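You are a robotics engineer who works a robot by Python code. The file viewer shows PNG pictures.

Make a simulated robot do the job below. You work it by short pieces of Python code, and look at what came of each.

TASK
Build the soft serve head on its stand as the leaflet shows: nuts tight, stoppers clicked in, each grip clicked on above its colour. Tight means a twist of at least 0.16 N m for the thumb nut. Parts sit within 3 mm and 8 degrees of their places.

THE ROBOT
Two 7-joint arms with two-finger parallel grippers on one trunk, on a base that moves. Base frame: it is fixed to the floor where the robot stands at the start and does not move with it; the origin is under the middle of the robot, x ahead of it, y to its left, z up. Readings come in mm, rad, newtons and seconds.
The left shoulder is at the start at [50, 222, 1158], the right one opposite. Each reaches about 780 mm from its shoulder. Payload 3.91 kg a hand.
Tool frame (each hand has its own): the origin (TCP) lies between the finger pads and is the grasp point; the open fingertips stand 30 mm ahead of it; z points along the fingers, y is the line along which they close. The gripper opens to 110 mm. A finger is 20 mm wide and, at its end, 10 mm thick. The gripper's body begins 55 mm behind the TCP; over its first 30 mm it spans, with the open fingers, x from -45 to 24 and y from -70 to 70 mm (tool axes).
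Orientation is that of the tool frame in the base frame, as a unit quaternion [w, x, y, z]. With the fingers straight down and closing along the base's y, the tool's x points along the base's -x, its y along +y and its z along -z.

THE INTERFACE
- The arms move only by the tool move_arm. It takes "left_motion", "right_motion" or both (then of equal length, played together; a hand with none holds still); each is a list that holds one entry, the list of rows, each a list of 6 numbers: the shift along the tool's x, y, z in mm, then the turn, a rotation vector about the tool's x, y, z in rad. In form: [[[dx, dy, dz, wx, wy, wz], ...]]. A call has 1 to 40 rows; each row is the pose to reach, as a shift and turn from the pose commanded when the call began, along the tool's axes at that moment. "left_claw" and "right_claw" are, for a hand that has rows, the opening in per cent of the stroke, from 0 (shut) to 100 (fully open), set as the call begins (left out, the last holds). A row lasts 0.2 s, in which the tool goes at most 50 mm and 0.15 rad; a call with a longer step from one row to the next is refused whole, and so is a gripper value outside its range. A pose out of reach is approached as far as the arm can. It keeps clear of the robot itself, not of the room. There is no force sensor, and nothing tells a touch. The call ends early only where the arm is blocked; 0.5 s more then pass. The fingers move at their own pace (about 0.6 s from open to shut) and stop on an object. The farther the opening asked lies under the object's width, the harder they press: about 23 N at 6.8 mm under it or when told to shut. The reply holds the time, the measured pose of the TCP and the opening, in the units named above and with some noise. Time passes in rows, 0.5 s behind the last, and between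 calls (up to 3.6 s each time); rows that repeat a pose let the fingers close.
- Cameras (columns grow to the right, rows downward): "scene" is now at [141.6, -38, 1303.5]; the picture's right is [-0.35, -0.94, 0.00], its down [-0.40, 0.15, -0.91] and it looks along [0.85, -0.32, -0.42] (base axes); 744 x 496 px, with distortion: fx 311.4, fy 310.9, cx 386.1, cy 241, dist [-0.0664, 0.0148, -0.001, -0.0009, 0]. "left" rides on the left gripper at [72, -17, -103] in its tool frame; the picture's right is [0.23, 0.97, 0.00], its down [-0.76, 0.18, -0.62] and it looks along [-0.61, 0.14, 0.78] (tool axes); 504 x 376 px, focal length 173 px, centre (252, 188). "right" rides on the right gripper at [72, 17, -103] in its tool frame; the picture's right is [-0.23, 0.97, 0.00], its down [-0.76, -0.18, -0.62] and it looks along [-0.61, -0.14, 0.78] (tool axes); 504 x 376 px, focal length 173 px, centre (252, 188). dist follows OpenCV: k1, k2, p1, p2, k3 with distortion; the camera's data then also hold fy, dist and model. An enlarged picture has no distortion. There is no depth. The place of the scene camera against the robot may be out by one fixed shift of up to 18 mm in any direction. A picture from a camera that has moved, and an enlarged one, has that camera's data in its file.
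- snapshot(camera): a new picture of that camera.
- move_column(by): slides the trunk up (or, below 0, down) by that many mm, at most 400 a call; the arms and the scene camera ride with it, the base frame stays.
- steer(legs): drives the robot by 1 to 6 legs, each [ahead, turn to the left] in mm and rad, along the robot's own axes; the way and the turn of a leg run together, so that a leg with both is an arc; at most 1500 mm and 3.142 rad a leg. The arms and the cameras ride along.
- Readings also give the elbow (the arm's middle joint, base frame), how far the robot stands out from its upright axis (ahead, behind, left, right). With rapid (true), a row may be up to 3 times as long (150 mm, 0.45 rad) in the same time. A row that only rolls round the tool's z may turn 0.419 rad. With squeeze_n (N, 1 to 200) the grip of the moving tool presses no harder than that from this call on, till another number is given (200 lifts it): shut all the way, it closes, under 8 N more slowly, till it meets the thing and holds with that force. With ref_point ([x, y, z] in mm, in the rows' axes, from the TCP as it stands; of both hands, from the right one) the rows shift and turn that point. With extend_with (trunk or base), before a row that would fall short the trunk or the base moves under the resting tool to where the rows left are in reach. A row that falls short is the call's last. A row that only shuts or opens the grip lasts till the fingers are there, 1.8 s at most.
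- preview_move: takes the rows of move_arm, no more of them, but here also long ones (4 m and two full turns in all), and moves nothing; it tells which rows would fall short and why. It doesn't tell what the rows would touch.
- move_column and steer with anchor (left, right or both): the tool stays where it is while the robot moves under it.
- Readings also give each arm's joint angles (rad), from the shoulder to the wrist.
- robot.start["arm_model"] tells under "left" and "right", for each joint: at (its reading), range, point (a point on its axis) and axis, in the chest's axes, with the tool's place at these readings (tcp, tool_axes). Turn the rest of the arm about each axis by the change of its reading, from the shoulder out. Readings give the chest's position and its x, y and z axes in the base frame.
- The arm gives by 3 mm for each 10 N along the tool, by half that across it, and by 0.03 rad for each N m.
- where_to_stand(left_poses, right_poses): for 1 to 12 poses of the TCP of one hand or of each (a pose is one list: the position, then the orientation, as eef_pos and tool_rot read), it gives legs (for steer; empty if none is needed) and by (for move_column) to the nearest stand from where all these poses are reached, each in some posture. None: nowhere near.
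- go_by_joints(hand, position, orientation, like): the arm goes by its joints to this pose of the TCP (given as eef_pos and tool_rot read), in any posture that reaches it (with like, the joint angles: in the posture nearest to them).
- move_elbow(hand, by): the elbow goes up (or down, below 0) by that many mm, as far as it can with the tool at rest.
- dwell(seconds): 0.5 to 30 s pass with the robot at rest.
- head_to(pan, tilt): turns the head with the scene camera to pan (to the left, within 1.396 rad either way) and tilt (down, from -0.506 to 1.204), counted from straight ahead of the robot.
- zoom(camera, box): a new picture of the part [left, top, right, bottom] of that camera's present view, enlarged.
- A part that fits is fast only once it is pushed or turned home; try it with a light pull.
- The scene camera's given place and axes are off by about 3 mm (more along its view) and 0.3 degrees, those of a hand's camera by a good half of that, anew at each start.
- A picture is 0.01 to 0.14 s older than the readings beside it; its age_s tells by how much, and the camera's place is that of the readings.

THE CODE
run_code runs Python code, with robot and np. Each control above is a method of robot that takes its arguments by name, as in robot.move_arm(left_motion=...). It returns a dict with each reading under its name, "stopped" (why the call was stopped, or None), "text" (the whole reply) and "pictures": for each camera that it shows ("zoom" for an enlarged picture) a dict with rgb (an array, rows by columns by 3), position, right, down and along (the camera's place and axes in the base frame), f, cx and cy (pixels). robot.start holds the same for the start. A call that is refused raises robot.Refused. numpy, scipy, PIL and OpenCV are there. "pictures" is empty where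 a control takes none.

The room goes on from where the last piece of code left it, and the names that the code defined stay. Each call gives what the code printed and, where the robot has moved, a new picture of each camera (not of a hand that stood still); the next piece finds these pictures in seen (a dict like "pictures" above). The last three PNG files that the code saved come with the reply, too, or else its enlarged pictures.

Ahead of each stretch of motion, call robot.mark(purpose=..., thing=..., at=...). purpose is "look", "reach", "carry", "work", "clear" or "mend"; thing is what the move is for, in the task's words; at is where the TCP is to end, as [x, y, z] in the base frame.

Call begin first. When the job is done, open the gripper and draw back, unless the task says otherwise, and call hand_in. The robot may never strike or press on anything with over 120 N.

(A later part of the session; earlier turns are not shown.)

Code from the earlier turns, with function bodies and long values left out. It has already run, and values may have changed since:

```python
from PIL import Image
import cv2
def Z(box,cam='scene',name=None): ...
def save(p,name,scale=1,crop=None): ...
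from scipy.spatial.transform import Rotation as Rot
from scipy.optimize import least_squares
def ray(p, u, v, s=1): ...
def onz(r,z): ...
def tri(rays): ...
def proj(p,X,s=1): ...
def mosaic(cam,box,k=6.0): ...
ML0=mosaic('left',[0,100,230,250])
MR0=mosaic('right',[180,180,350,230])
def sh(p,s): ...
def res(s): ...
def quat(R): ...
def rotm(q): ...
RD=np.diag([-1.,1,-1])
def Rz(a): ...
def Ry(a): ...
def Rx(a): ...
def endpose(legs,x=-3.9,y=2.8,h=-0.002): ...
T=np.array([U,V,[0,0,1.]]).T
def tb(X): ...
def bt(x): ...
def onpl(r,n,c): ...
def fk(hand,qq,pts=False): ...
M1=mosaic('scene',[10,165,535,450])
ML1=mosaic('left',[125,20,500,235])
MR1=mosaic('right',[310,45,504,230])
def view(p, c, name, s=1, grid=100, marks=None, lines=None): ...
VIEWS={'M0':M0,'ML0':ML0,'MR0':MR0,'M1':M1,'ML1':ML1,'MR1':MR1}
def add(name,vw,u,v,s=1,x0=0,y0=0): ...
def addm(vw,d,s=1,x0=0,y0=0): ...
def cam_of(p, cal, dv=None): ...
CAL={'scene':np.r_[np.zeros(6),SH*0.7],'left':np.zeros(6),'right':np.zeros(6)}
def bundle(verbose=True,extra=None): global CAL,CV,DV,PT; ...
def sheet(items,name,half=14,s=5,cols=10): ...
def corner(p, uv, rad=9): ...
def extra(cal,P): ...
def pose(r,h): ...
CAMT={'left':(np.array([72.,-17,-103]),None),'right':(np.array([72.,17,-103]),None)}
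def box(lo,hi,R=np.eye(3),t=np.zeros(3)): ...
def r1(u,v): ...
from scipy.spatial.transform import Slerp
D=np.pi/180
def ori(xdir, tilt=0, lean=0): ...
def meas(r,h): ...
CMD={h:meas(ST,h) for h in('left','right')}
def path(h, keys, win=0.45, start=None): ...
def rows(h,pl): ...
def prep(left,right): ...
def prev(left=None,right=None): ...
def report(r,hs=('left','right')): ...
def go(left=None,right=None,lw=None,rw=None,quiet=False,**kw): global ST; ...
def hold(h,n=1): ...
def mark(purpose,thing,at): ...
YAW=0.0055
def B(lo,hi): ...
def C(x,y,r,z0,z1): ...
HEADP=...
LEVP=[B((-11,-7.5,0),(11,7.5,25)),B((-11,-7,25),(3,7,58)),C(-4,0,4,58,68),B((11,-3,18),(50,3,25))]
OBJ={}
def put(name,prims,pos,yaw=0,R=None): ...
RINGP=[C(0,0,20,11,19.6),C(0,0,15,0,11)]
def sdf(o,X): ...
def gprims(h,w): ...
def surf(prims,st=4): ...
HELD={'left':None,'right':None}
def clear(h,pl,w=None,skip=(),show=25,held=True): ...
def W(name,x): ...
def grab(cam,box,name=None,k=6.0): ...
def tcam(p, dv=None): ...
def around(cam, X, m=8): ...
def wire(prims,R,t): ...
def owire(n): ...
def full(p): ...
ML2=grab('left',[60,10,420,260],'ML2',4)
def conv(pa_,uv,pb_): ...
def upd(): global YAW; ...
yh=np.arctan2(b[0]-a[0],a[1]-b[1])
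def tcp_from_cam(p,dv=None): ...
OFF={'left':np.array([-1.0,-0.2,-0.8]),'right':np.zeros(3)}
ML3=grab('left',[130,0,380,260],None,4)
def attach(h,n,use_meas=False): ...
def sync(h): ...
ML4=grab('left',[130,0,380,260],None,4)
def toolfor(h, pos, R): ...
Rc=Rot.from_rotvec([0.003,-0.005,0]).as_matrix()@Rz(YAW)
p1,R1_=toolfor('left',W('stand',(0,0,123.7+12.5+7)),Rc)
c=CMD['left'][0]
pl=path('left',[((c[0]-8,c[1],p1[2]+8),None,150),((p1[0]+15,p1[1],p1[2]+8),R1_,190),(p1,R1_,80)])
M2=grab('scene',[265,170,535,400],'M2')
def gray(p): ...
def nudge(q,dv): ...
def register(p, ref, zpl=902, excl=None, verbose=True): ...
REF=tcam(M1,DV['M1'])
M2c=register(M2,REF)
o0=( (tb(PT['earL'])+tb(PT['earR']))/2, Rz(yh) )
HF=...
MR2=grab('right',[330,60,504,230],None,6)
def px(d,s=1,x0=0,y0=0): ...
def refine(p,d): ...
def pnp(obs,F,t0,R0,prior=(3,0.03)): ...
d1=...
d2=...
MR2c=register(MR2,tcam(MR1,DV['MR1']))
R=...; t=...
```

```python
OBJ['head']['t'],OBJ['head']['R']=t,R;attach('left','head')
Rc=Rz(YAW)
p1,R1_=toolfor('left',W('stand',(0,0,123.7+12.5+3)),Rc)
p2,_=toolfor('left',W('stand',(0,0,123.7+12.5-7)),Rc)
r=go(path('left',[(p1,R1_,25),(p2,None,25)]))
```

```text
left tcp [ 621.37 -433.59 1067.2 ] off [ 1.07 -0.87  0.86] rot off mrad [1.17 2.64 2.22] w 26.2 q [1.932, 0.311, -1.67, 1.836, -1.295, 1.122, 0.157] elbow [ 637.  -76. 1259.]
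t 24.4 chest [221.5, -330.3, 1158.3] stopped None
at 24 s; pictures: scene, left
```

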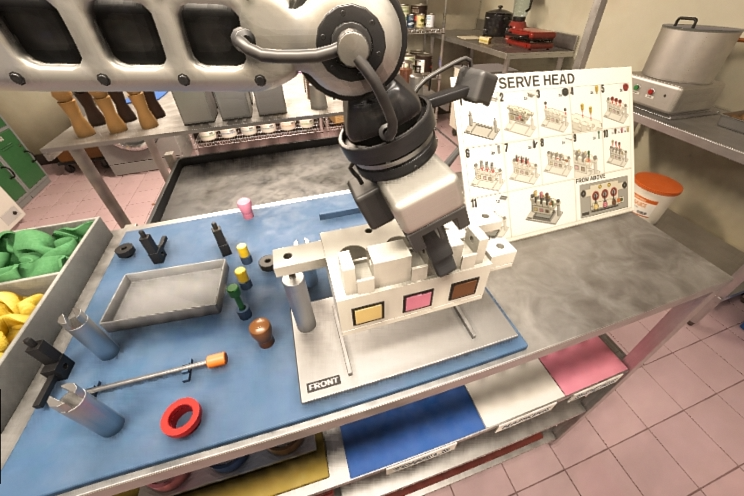

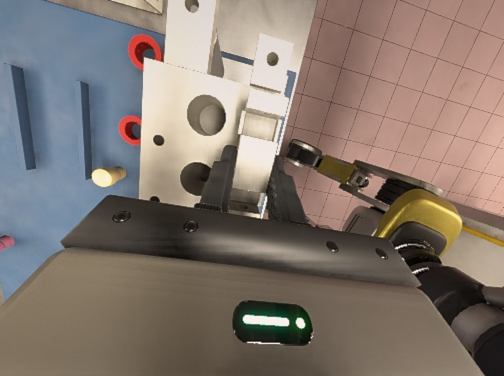

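```python
p3,_=toolfor('left',W('stand',(0,0,95.4+12.5-1.0)),Rc)
r=go(path('left',[(p3,None,35)]));sync('left')
M3=grab('scene',[265,215,535,400])
M3c=register(M3,REF)
put('head',HEADP,W('stand',(0,0,107.9)),YAW)
view(M3c,full(M3),'a.png',0.9,lines=owire('head')[:8])
```

```text
left tcp [ 621.59 -431.54 1048.2 ] off [1.28 1.18 4.16] rot off mrad [ 1.56 -2.9   3.29] w 26.2 q [1.908, 0.312, -1.705, 1.861, -1.342, 1.082, 0.175] elbow [ 641.  -77. 1250.]
t 26.1 chest [219.9, -329.5, 1158.0] stopped None
register n 78 median shift [-0.84 -1.32] dv [ 0.18  0.03 -0.62 -0.25  0.33 -0.24] med err 0.11565498475019353
at 26 s; pictures: scene, left, a.png
```

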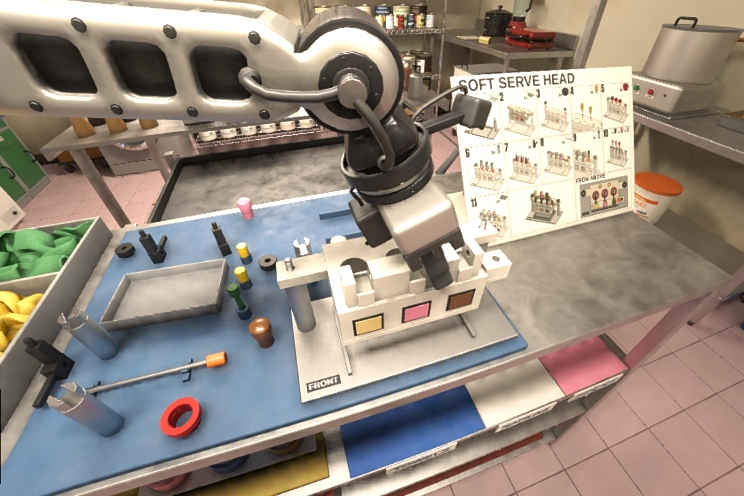

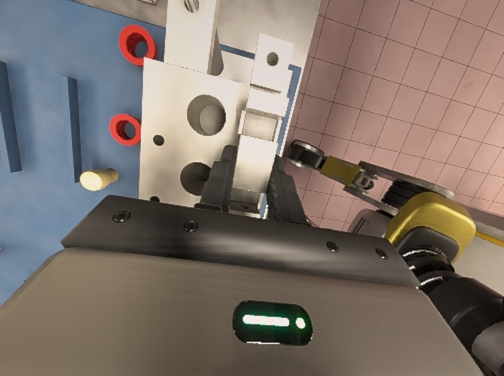

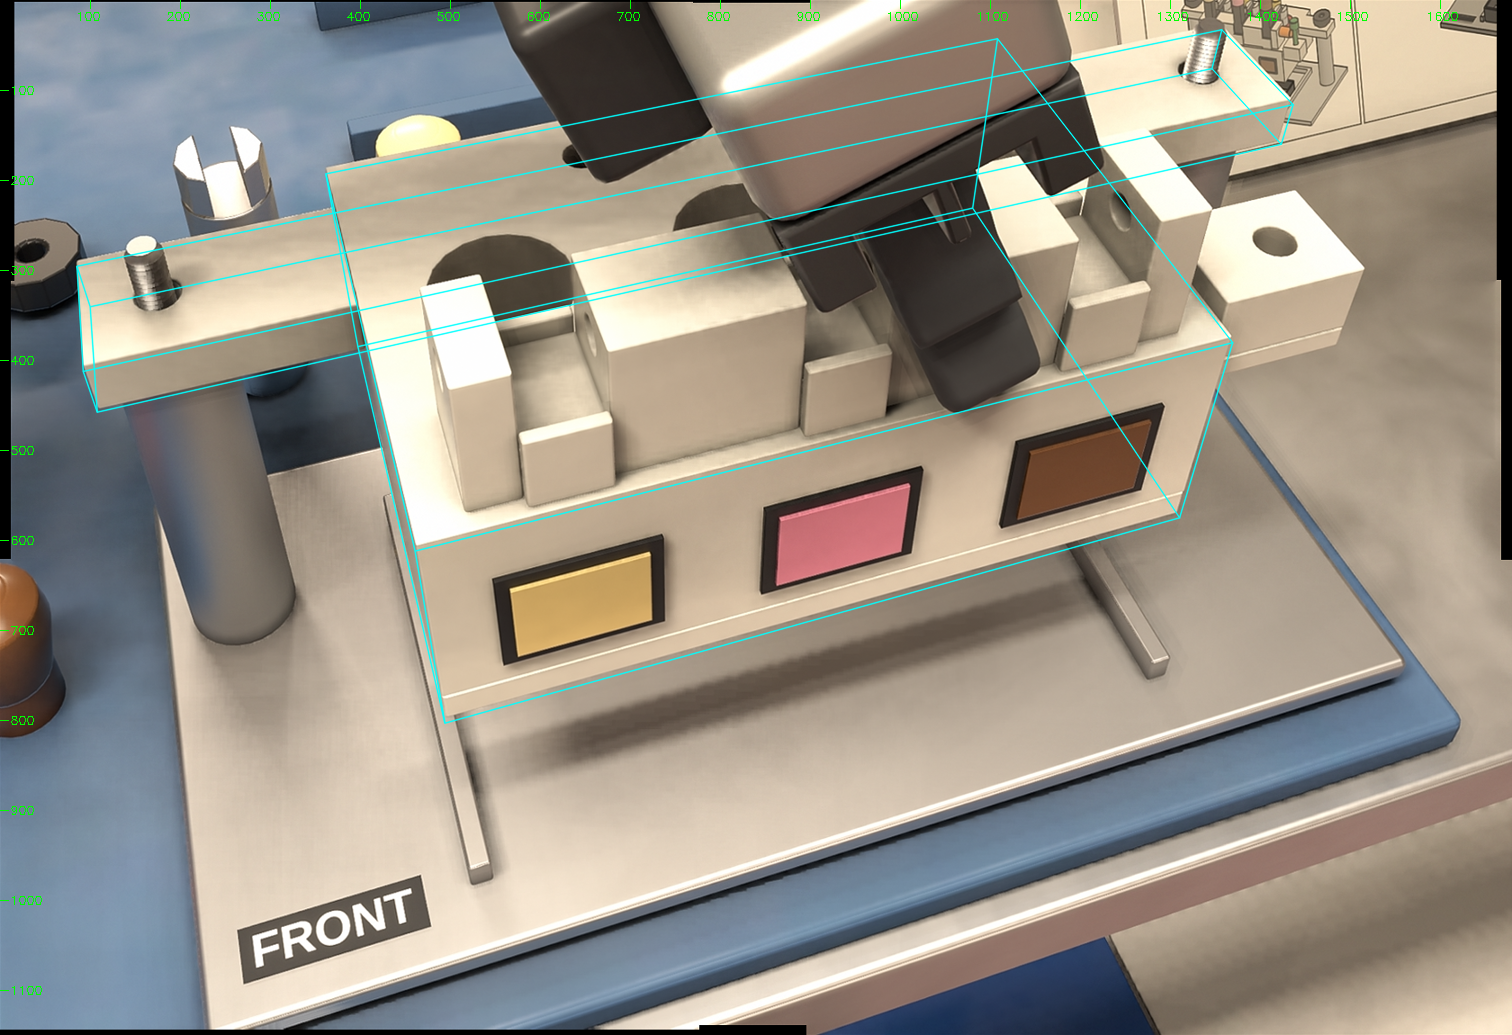

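```python
TV={w:tcam(VIEWS[w],DV[w]) for w in VIEWS}
from scipy.ndimage import map_coordinates
def circle(c,r,R=np.eye(3),cam=None,part='all',n=40,arc=None):
    a=np.linspace(0,2*np.pi,n)
    if part!='all':
        d=R.T@(cam['position']-c);a0=np.arctan2(d[1],d[0])+(np.pi if part=='far' else 0);a=a0+np.linspace(-1,1,n//2)*(arc or 1.35)
    return c+np.stack([r*np.cos(a),r*np.sin(a),0*a],1)@R.T
def sil(c0,c1,r,cam,n=12,r1=None):
    ax=(c1-c0)/np.linalg.norm(c1-c0);d=cam['position']-c0;d=d-ax*(d@ax);L=np.linalg.norm(d);d=d/L;s=np.cross(ax,d)
    t=np.linspace(0,1,n)[:,None];rr=r+((r if r1 is None else r1)-r)*t;k=rr/L
    return [c0+(c1-c0)*t+rr*(d*k+sg*s*np.sqrt(1-k*k)) for sg in(-1,1)]
def seg(a,b,n=10,m=0.1): 
    t=np.linspace(m,1-m,n)[:,None];return np.array(a,float)*(1-t)+np.array(b,float)*t
def efit(fn,x0,cams,searches=(8,4,2.5),prior=None,occl=None,minc=5,verbose=True):
    x=np.array(x0,float);x00=x.copy()
    ims=[cv2.GaussianBlur(np.sqrt(c['rgb'].astype(np.float32))*16,(0,0),0.8) for c in cams]
    for S in searches:
        data=[]
        for c,im in zip(cams,ims):
            cs=fn(x,c);uv=[proj(c,a) for a in cs];tg=np.vstack([np.gradient(a,axis=0) for a in uv]);uv=np.vstack(uv);X=np.vstack(cs)
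            nrm=np.stack([tg[:,1],-tg[:,0]],1);nrm/=np.linalg.norm(nrm,axis=1)[:,None]+1e-9
            ts=np.arange(-S-.5,S+.51,0.25);P=uv[:,None]+nrm[:,None]*ts[None,:,None];tn=np.stack([-nrm[:,1],nrm[:,0]],1)
            v=np.mean([np.stack([map_coordinates(im[...,k],[(P+tn[:,None]*o)[...,1],(P+tn[:,None]*o)[...,0]],order=1,mode='nearest') for k in range(3)],-1) for o in(-1,0,1)],0)
            g=np.linalg.norm(v[:,4:]-v[:,:-4],axis=2);tt=ts[2:-2];gw=g*np.exp(-.5*(tt/(S*0.9))**2);j=gw.argmax(1)
            ok=(g.max(1)>minc)&(j>0)&(j<len(tt)-1)&(uv[:,0]>3)&(uv[:,1]>3)&(uv[:,0]<im.shape[1]-4)&(uv[:,1]<im.shape[0]-4)
            # climb to the true peak
            for _ in range(4):
                jj=np.clip(j,1,len(tt)-2);i=np.arange(len(j));j=jj+np.where(g[i,jj+1]>g[i,jj],1,np.where(g[i,jj-1]>g[i,jj],-1,0))
            if occl: ok&=visible(X,c,occl)
            data.append((uv+nrm*tt[j][:,None],nrm,ok))
        def res(y):
            r=[(((proj(c,np.vstack(fn(y,c)))-q)*n).sum(1)[ok])/0.7 for c,(q,n,ok) in zip(cams,data)]
            if prior is not None: r.append((y-x00)/np.array(prior))
            return np.concatenate(r)
        f=least_squares(res,x,loss='cauchy',f_scale=max(1,S/3),x_scale='jac');x=f.x
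    if verbose: print('efit',x,'n',[int(d[2].sum()) for d in data],'inl %.2f'%np.mean(np.abs(f.fun)<1.5))
    return x
def visible(X,c,objs):
    d=c['position']-X;L=np.linalg.norm(d,axis=1)[:,None];d=d/L;ok=np.ones(len(X),bool);ts=np.arange(2,200,2.5)
    P=(X[:,None]+d[:,None]*np.minimum(ts[None,:,None],L[:,None]-25)).reshape(-1,3)
    for o in objs:
        if callable(o): o=o(c)
        if isinstance(o,str): o=OBJ[o]
        if o is not None: ok&=sdf(o,P).reshape(len(X),-1).min(1)>0.7
    return ok
def handobj(h): return lambda c: dict(pr=gprims(h,c['w'][h])[:10],t=c['st'][h][0],R=c['st'][h][1]) if 'st' in c else None
def show(fn,x,cams,name,size=380,m=14,cols=4):
    tiles=[]
    for c in cams:
        cs=fn(x,c);uv=proj(c,np.vstack(cs));lo,hi=uv.min(0),uv.max(0);h=max(hi-lo)/2+m;ce=(lo+hi)/2;b=np.r_[ce-h,ce-h].astype(int);n=int(2*h);b[2:]+=n
        q=dict(c);q['rgb']=(255*(c['rgb']/255.)**0.7).astype(np.uint8)
        o=view(q,b,None,size/n,0,lines=cs);t=np.zeros((size,size,3),np.uint8);t[:min(size,o.shape[0]),:min(size,o.shape[1])]=o[:size,:size];tiles.append(t)
    if name is None: return tiles
    tile(tiles,name,cols)
def tile(tiles,name,cols=4):
    cols=min(cols,len(tiles));tiles=list(tiles)
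    while len(tiles)%cols: tiles.append(np.zeros_like(tiles[0]))
    Image.fromarray(np.vstack([np.hstack(tiles[i:i+cols]) for i in range(0,len(tiles),cols)])).save(name)
EZ=np.array([0,0,1.])
def nutf(x,c):
    p=x[:3];return [circle(p,x[3]),circle(p-EZ*x[4],x[3],cam=c,part='near'),circle(p,x[5],n=20)]
tl=[]
for k,ws in(('nut1',['M0','M1','ML1']),('nut2',['M1','ML1'])):
    cams=[TV[w] for w in ws];x=efit(nutf,[*tb(PT[k]),14.7,10,5],cams);tl+=show(nutf,x,cams,None,300,25)
tile(tl,'a.png',5)
```

```text
efit [ 823.44 -240.5   911.25   14.52   11.41    5.27] n [75, 80, 77] inl 0.80
efit [935.29  14.66 910.82  14.73  10.86   4.19] n [80, 69] inl 0.80
at 26 s; pictures: a.png
```

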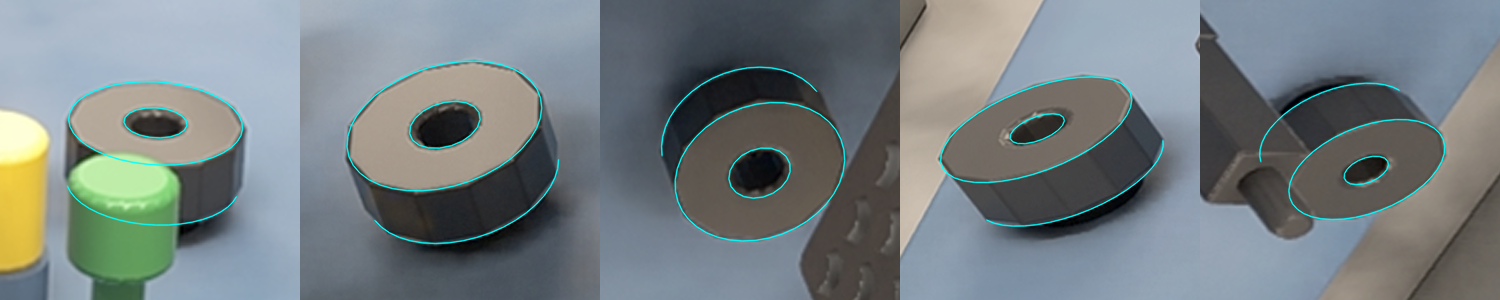

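```python
def T3(*obs): 
    X,e=tri([ray(TV[w],u,v) for w,u,v in obs]);return X,e
m1a=lambda u,v:('M1',u/.9,v/.9);m1b=lambda u,v:('M1',1600+u/.9,v/.9);m1c=lambda u,v:('M1',u/.6,850+v/.6)
print('p1',T3(m1c(250,400),('ML1',2040,350),('M0',397,597)))
print('p2',T3(m1c(275,100),('ML1',1888,752),('M0',250,430)))
print('p3',T3(m1b(300,503),('ML1',965,880),('M0',948,282)))
print('pink',T3(m1a(1412,224),('M0',564,155),('MR1',1238/1.2,1182/1.2)))
print('brown',T3(m1b(48,905),('M0',856,484),('ML1',1226,576)))
print('van',tb(PT['van']))
def pisf(x,c):
    p=x[:3];b=np.array([p[0],p[1],x[4]]);return [circle(p,x[3],cam=c,part='near')]+sil(b+EZ*6,p-EZ*2,x[3],c,20)
tl=[]
X1=T3(m1c(250,400),('ML1',2040,350),('M0',397,597))[0];X2=T3(m1c(275,100),('ML1',1888,752),('M0',250,430))[0];X3=T3(m1b(300,503),('ML1',965,880),('M0',948,282))[0]
PIS={}
for k,X in(('p1',X1),('p2',X2),('p3',X3)):
    cams=[TV[w] for w in('M0','M1','ML1')];x=efit(pisf,[*X,11.5,895],cams,(12,6,3),prior=[5,5,5,2,.01]);PIS[k]=x;tl+=show(pisf,x,cams,None,480,45)
tile(tl,'a.png',3)
```

```text
p1 (array([611.73, -60.61, 965.1 ]), array([1.92, 0.45, 1.92]))
p2 (array([716.11, -25.06, 965.78]), array([2.1 , 0.19, 2.26]))
p3 (array([ 768.27, -303.67,  965.11]), array([0.12, 0.37, 0.25]))
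pink (array([ 993.31, -201.26,  935.4 ]), array([1.63, 1.1 , 1.89]))
brown (array([ 676.59, -232.67,  937.92]), array([0.1 , 0.43, 0.33]))
van [ 813.39 -361.36  937.47]
efit [611.52 -60.9  966.91  11.94 895.  ] n [59, 39, 60] inl 0.87
efit [716.45 -25.38 966.97  11.98 895.  ] n [54, 55, 55] inl 0.86
efit [ 768.45 -303.86  965.85   11.96  895.  ] n [57, 48, 42] inl 0.88
at 26 s; pictures: a.png
```

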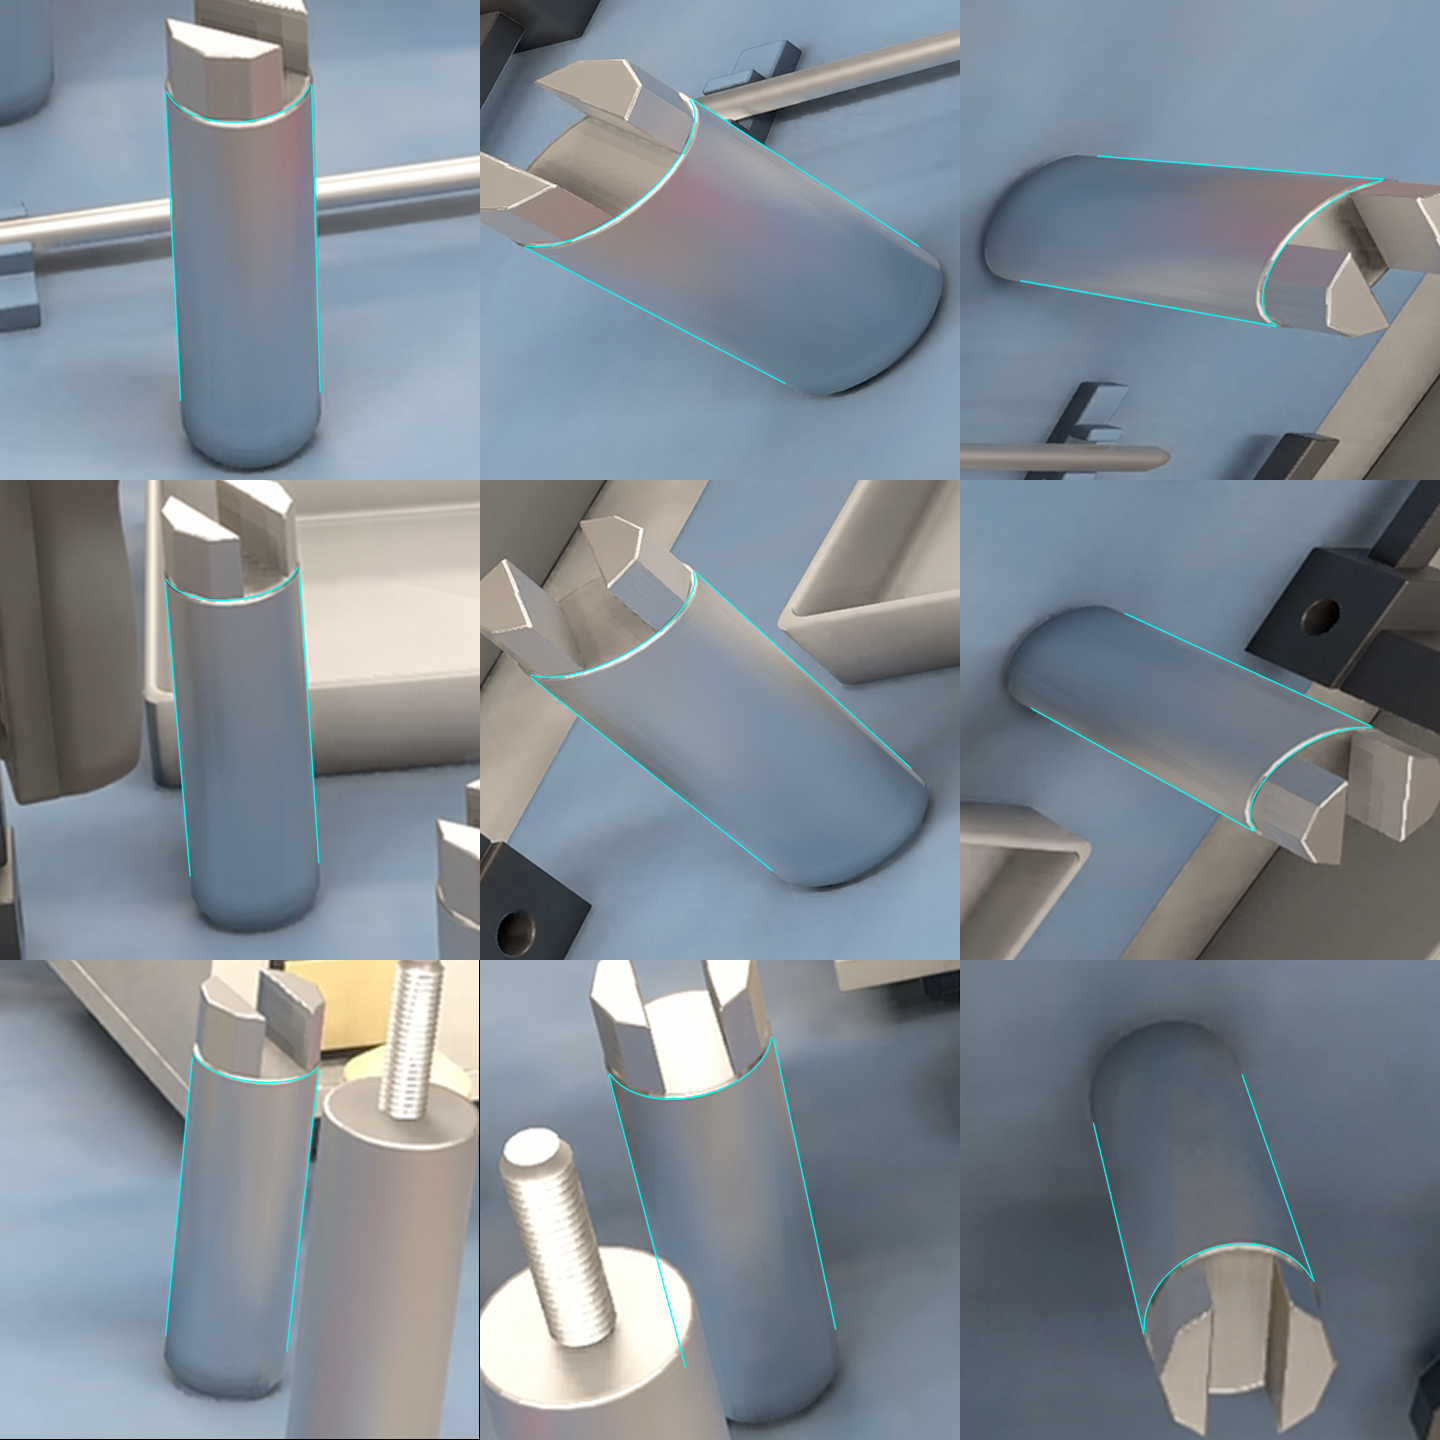

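```python
Z0=895.
put('table',[B((548,-1020,850),(1025,410,Z0-6)),B((562,-561,Z0-6),(1014,42,Z0)),B((854,-485,Z0),(866,-340,909)),B((932,-485,Z0),(944,-340,909))],(0,0,0))
PISP=[C(0,0,12,0,85)];NUTP=[C(0,0,15,5,16),C(0,0,9,0,5)];GRIPP=[C(0,0,13.5,20,43),C(0,0,9.5,0,20)]
for k in PIS: put(k,PISP,(*PIS[k][:2],Z0))
put('nut1',NUTP,(823.44,-240.5,Z0));put('nut2',NUTP,(935.3,14.6,Z0))
for k in('ring1','ring2','ring3'): put(k,RINGP,(*tb(PT[k])[:2],Z0))
for k in('st1','st2'): put(k,[C(0,0,7.5,0,35.6)],(*tb(PT[k])[:2],Z0))
put('green',[C(0,0,8,0,61)],(*tb(PT['green'])[:2],Z0))
for k,p in dict(pink=(991,-201),brown=(676.6,-232.7),van=(813.4,-361.4)).items(): put(k,GRIPP,(*p,Z0))
put('l1',LEVP,(703,26,Z0),np.pi);put('l2',LEVP,(902,-49,Z0),0);put('l3',LEVP,(888,-165,Z0),0)
HEADP[2:6]=[B((-76,8.75,0),(-50,46.25,34.5)),B((-76,-46.25,0),(-50,-8.75,34.5)),B((-76,63.75,0),(-50,74.75,34.5)),B((-76,-74.75,0),(-50,-63.75,34.5))]
put('head',HEADP,W('stand',(0,0,108.7)),YAW)
HELD['left']=None
OFF['left']=np.array([0.,0,0])
def slerp(A,B_,t): return Slerp([0,1],Rot.from_matrix([A,B_]))(t).as_matrix()
c,Rc=CMD['left'];Rn=ori(15);pn=W('nut1',(0,0,33))
pl=path('left',[(c+[0,0,2],None,5),(c+[0,0,48],None,120),((740,-320,1085),slerp(Rc,Rn,.6)),(pn+[0,0,100],slerp(Rc,Rn,.93)),(pn+[0,0,45],Rn,150)])
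clear('left',pl[3:],44,show=40);prev(pl)
clear('left',path('left',[(pn,Rn,80)],start=pl[-1]),44)
```

```text
clear left head 7.1@1[-8, 22, 30]; st2 16.7@17[-8, -32, 30]; st1 24.7@17[8, -27, 30]; nut1 32.8@17[-2, 22, 30]; p3 37.8@13[-8, 32, 30]
preview 21 rows: every row is in reach
clear left table 3.0@5[-8, 22, 30]; st2 6.1@5[-10, -37, -1]; nut1 7.1@4[-2, -22, 24]; p3 12.9@5[-45, 46, -55]; st1 18.9@2[10, -27, 24]
at 26 s; pictures: scene
```

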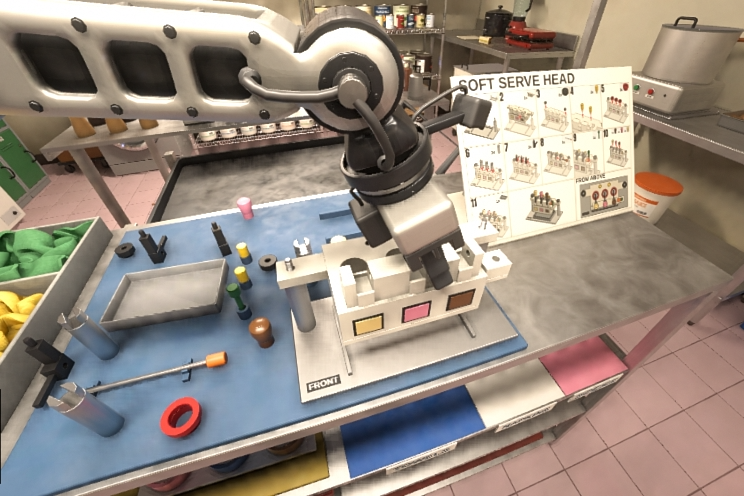

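```python
mark('clear','soft serve head',c+[0,0,48])
r=go(hold('left'),lw=44)
mark('reach','thumb nut',pn)
pl=path('left',[(c+[0,0,50],None,120),((740,-320,1085),slerp(Rc,Rn,.6)),(pn+[0,0,100],slerp(Rc,Rn,.93)),(pn+[0,0,45],Rn,150)])
clear('left',pl,44,show=20)
r=go(pl)
ML5=grab('left',[150,40,360,240],None,4);c5=tcam(ML5)
x=efit(nutf,[823.44,-240.5,911.1,14.6,11,5.2],[c5],(16,8,3),prior=[5,5,.01,.1,.3,.3])
view(c5,full(ML5),'a.png',1,lines=nutf(x,c5)+owire('st1')+owire('st2'))
M4=grab('scene',[265,215,535,400]);M4c=register(M4,REF)
view(M4c,full(M4),'b.png',0.9,lines=owire('head')[:8])
```

```text
left tcp [ 620.19 -431.63 1045.5 ] off [-0.12  1.09  1.46] rot off mrad [ 1.56 -2.9   3.29] w 44.2 q [1.904, 0.311, -1.709, 1.864, -1.347, 1.079, 0.178] elbow [ 643.  -80. 1254.]
t 27.3 chest [219.6, -329.2, 1158.0] stopped None
clear left head 6.4@0[-8, -22, 30]; st2 16.7@18[-8, -32, 30]
left tcp [ 825.49 -241.25  972.8 ] off [ 2.05 -0.75 -0.2 ] rot off mrad [ 1.96  0.4  -0.71] w 44.2 q [1.883, 0.463, -2.086, 1.302, -1.192, 1.307, 1.185] elbow [ 640.  -26. 1232.]
t 31.5 chest [220.1, -329.0, 1156.4] stopped None
efit [ 824.64 -241.37  911.1    14.14   -0.02    5.45] n [80] inl 0.86
register n 88 median shift [ 0.3 -3.8] dv [ 0.17  0.57 -1.13 -1.02  0.75  0.02] med err 0.08273012652712453
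at 32 s; pictures: scene, left, a.png, b.png
```

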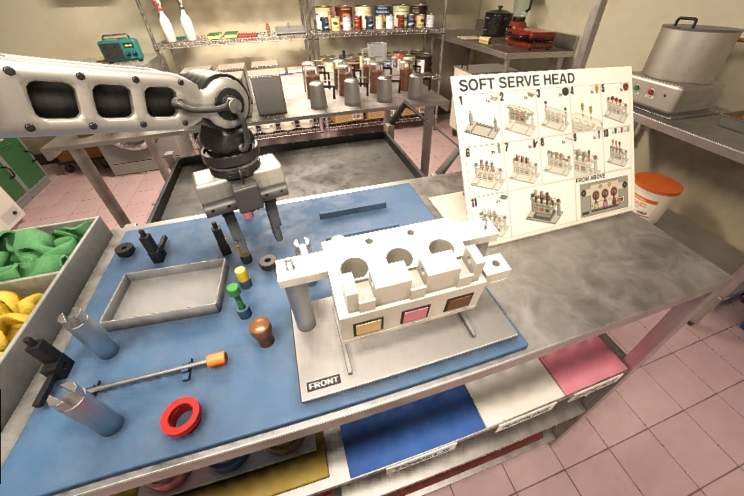

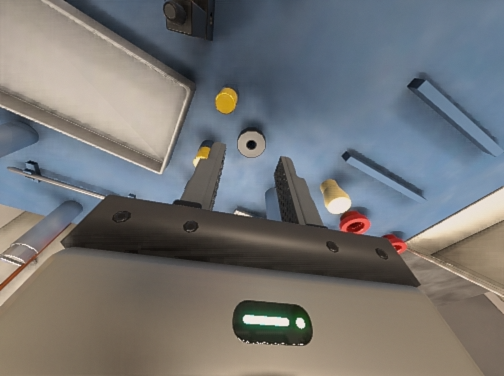

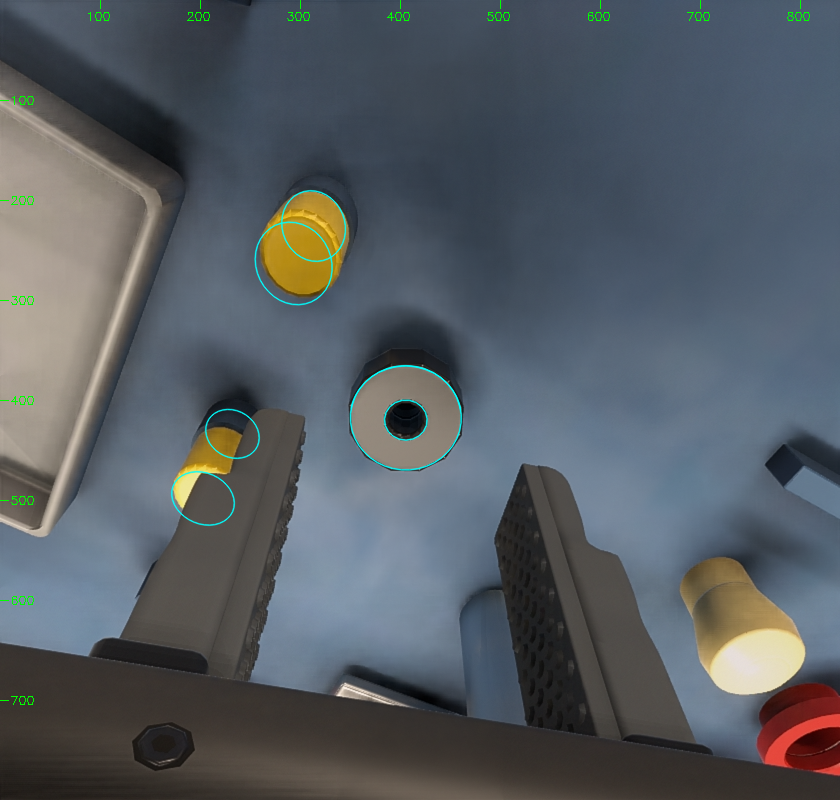

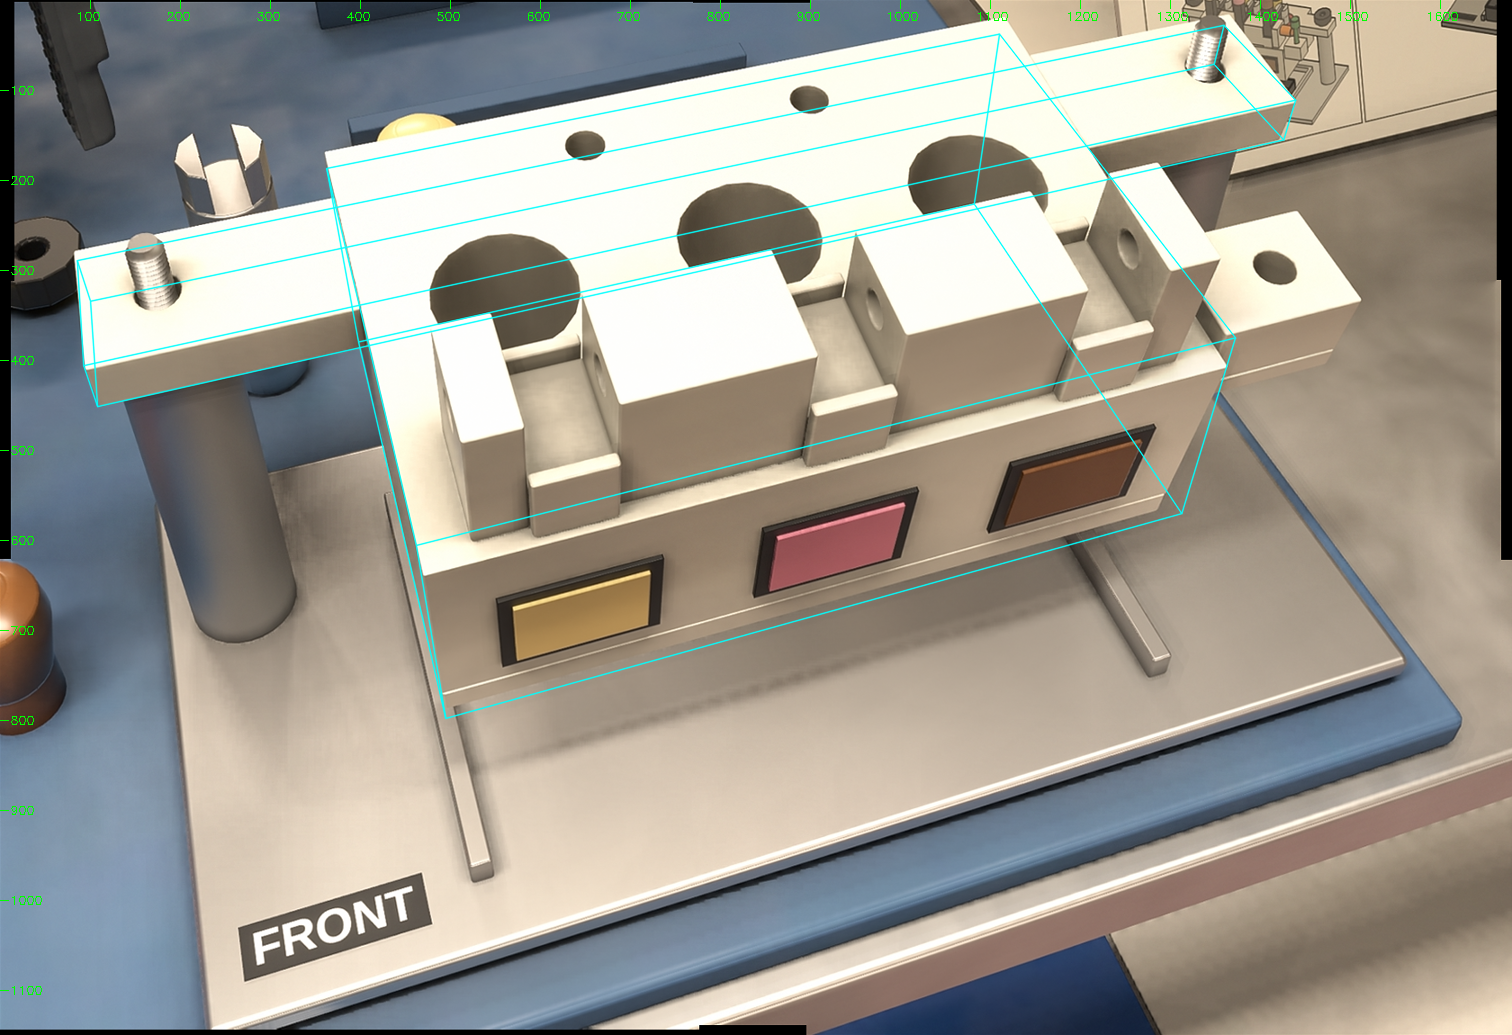

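```python
d1=refine(M4,px(dict(s1=(585,145),s2=(809,99),pinhole=(1275,267),bossBR=(1298,211),bossFR=(1361,299),yTL=(497,598),yTR=(663,555),yBR=(660,622),yBL=(503,666),pTL=(761,528),pTR=(918,487),pBR=(902,557),pBL=(754,597),bTL=(1009,463),bTR=(1155,425),bBR=(1129,494),bBL=(988,532)),0.9))
t,R=pnp([(M4c,d1,1)],HF,OBJ['head']['t'],OBJ['head']['R'],(5,.2))
print(t,t-W('stand',(0,0,0)),Rot.from_matrix(R).as_rotvec()/D)
for p in (ML2,ML3,ML4,ML5): print(tcp_from_cam(p)-p['st']['left'][0],p['st']['left'][0]-p['cmd']['left'][0],Rot.from_matrix((p['st']['left'][1].T@T.T@np.array([p['right'],p['down'],p['along']]).T)).as_rotvec()*1e3)
```

```text
pnp rms 1.17 max 3.6 sd [0.3  0.16 0.46 3.53 3.9  2.19]
[ 682.03 -414.33 1014.14] [ -0.68  -0.21 109.99] [-0.2  -7.39  0.36]
[-0.27 -0.08 -0.  ] [-1.42 -0.27 -1.36] [-566.57 -451.57 1286.62]
[ 0.7  -0.7   0.71] [-0.62  0.15  0.82] [-567.42 -451.76 1286.98]
[-0.58 -1.09 -0.37] [ 0.02 -0.06 -0.48] [-568.77 -449.29 1289.05]
[0.92 0.6  0.66] [ 2.05 -0.75 -0.2 ] [-566.38 -449.93 1287.06]
at 32 s; pictures: none, as the robot has not moved
```

```python
put('head',HEADP,t,R=R)
c,Rc=CMD['left']
r=go(path('left',[((c[0]-1.9,c[1]-0.2,928.2),None,70)]))
r=go(hold('left'),lw=0)
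OFF['left']=np.array([1.4,0.,0.]);attach('left','nut1')
def toolcam(p):
    # hand camera in its tool frame, from the mount's calibration alone
    q=dict(p);R=CR[p['cam']];q['position']=CAMT[p['cam']][0].copy();q['right'],q['down'],q['along']=R.T
    return cam_of(q,CAL)
CR={}
for h,ps in(('left',[ML0,ML1]),('right',[MR0,MR1])):
    CR[h]=Rot.from_matrix([(Rz(y)@RD).T@np.array([p['right'],p['down'],p['along']]).T for p,y in zip(ps,(0,-0.348))]).mean().as_matrix();print(CR[h].T.round(4).tolist())
```

```text
left tcp [ 821.43 -240.41  929.7 ] off [-0.11  0.29  1.5 ] rot off mrad [ 1.96  0.4  -0.71] w 44.2 q [1.806, 0.459, -2.108, 1.309, -1.239, 1.223, 1.204] elbow [ 647.  -31. 1209.]
t 33.1 chest [220.0, -329.1, 1156.3] stopped None
left tcp [ 821.66 -239.87  929.6 ] off [0.12 0.83 1.4 ] rot off mrad [ 1.96  0.4  -0.71] w 28.9 q [1.806, 0.461, -2.108, 1.309, -1.239, 1.223, 1.203] elbow [ 647.  -31. 1209.]
t 33.6 chest [220.0, -329.1, 1156.3] stopped None
[[0.2294, 0.9733, -0.0003], [-0.7624, 0.1795, -0.6217], [-0.6051, 0.1429, 0.7832]]
[[-0.2254, 0.9743, 0.0009], [-0.7612, -0.1755, -0.6243], [-0.6081, -0.1414, 0.7812]]
at 34 s; pictures: scene, left
```

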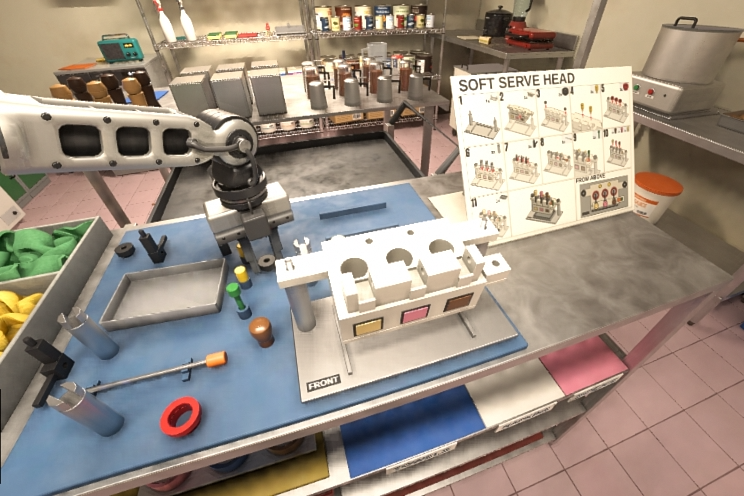

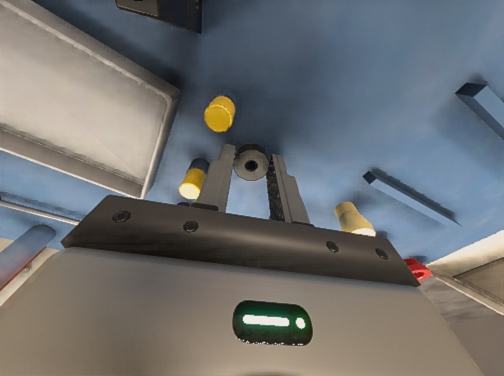

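```python
def inhand(h,box=None,k=6):
    p=grab(h,box or ([210,120,294,200] if h=='left' else [210,120,294,200]),None,k);return toolcam(p)
def nutt(x,c):
    p=x[:3];Rf=Rot.from_rotvec([x[3],x[4],0]).as_matrix()@RD
    a=np.arange(12)*30*D+x[5];Vx=p+np.stack([15*np.cos(a),15*np.sin(a),0*a],1)@Rf.T
    return [seg(Vx[i],Vx[(i+1)%12],5,.2) for i in range(12)]+[circle(p,5.3,Rf,n=24)]
ih=inhand('left')
x=efit(nutt,[0,0,18.4,0,0,15*D],[ih],(12,6,3),prior=[3,1,2,.01,.01,.1]);show(nutt,x,[ih],'a.png',500,60)
OFF['left']=np.array([0.,0.5,0.5])
HELD['left']=('nut1',RD,np.array([x[0],x[1],x[2]+16]))
SR=tb(PT['studR']);SL=tb(PT['studL']);print(SR,SL)
Rs=ori(72);p1,_=toolfor('left',SR+[0,0,6],Rs@RD.T)
c,Rc=CMD['left']
pl=path('left',[(c+[0,0,60],None,150),((800,-300,1075),slerp(Rc,Rs,.4)),(p1+[15,15,22],Rs),(p1,Rs,80)])
clear('left',pl,29,show=40)
tw=[(p1,ori(72-a)) for a in np.arange(20,301,20)]
clear('left',tw,44,show=40);prev(pl+tw)
```

```text
efit [ 0.08  0.31 17.69  0.01  0.02  0.47] n [84] inl 0.68
[ 683.55 -539.2  1027.86] [ 681.88 -289.03 1027.84]
clear left nut1>table 6.5@0[-9, 0, 34]; nut1>stand 7.1@14[9, -3, 34]; st2 10.0@0[-10, -30, 3]; table 10.2@0[-8, 14, 30]; stand 14.0@14[2, 14, 30]; p3 14.7@0[-45, 46, -55]; nut1>head 17.3@14[2, 9, 34]; head 20.3@14[-8, 20, 30]; st1 20.8@0[10, -30, 3]; nut1>st1 25.7@0[11, -9, 29]; nut1>st2 26.0@0[-5, -14, 29]; nut1>p3 38.6@4[-9, 0, 34]
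clear left nut1>stand 6.8@5[-1, -9, 34]; nut1>head 17.3@0[5, 8, 34]; stand 19.8@4[2, -22, 30]; head 20.3@0[-2, 22, 30]
preview 30 rows: left hand would fall short: row 27, 28, 29, 30 (row 27: the arm would meet the robot's body; short by 1.0 mm and 1.571 rad; another posture of the arm reaches the last pose; with extend_with the robot looks for a place from which the rows are in reach)
at 34 s; pictures: scene, a.png
```

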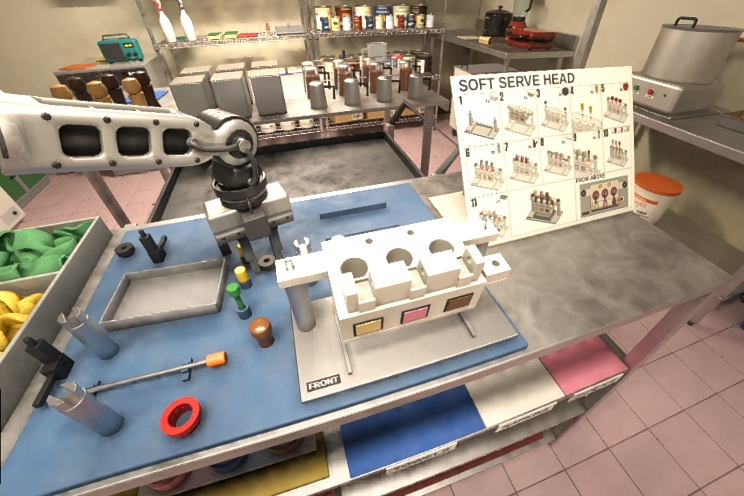

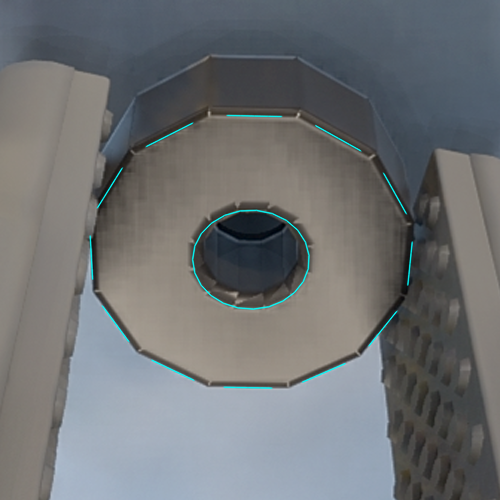

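```python
Ro=ori(62,88,242);po=np.array([610,-725,1048.])
plr=path('right',[(po,Ro)])
print(len(plr),len(pl));clear('right',plr,110,show=80)
n=max(len(pl),len(plr));pl_=pl+[pl[-1]]*(n-len(pl))
prev(pl_+tw,plr)
```

```text
19 15
clear right 
preview 34 rows: left hand would fall short: row 31, 32, 33, 34 (row 31: the arm would meet the robot's body; short by 1.0 mm and 1.571 rad; another posture of the arm reaches the last pose; with extend_with the robot looks for a place from which the rows are in reach)
at 34 s; pictures: scene
```

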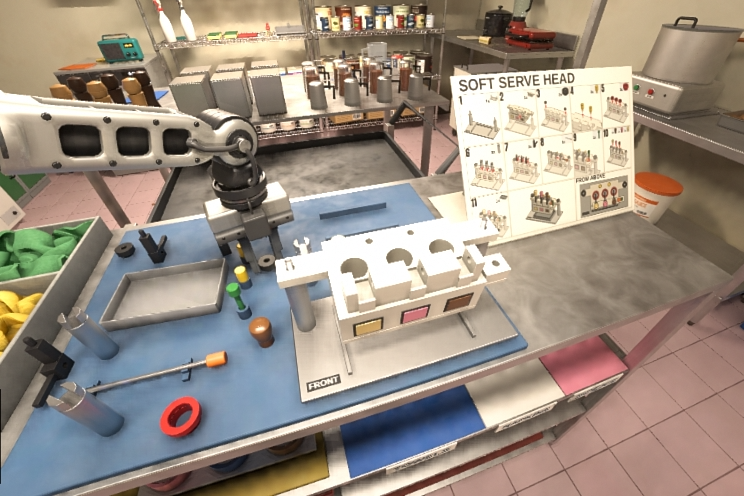

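```python
mark('carry','thumb nut',p1)
r=go([CMD['left']]*3+pl,plr,rw=56);sync('left')
prev([(p1,ori(72-a)) for a in np.arange(20,301,20)])
def look(X,m=10,cams=('scene','right'),names=None):
    out=[]
    for cam in cams:
        p=grab(cam,around(cam,X,m));out.append(p)
    return out
ps,pr=look([SR+[0,0,40],SR-[0,0,25]],20)
cs=register(grab('scene',[430,170,560,360]),REF);cr=tcam(pr)
def studf(S): return [circle(S,2.9),circle(S-EZ*1.5,4)]
view(cs,full(cs),'a.png',1,lines=studf(SR)+owire('nut1'));view(cr,full(cr),'b.png',2,lines=studf(SR)+owire('nut1'))
```

```text
left tcp [ 682.45 -539.65 1069.2 ] off [-0.78  0.03  2.15] rot off mrad [-2.82  0.25 -2.14] w 28.9 q [1.993, -0.41, -1.981, 0.71, -0.881, 1.52, 2.484] elbow [ 570. -269. 1262.]
right tcp [ 610.57 -725.2  1047.2 ] off [ 0.57 -0.2  -0.8 ] rot off mrad [-0.09 -1.75  2.56] w 55.7 q [-0.918, 1.808, 0.394, 1.477, 0.328, 1.314, -2.096] elbow [ 279. -820. 1188.]
t 37.9 chest [220.4, -330.0, 1157.8] stopped None
preview 15 rows: left hand would fall short: row 10, 11, 12, 13, 14, 15 (row 10: joint 2, 7 at its end (1 is at the shoulder); short by 0.0 mm and 2.269 rad; another posture of the arm reaches the last pose; with extend_with the robot looks for a place from which the rows are in reach)
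register n 53 median shift [ 0.07 -0.47] dv [-0.21 -0.01 -0.    0.16  0.02  0.15] med err 0.09614979130347479
at 38 s; pictures: scene, right, left, a.png, b.png
```

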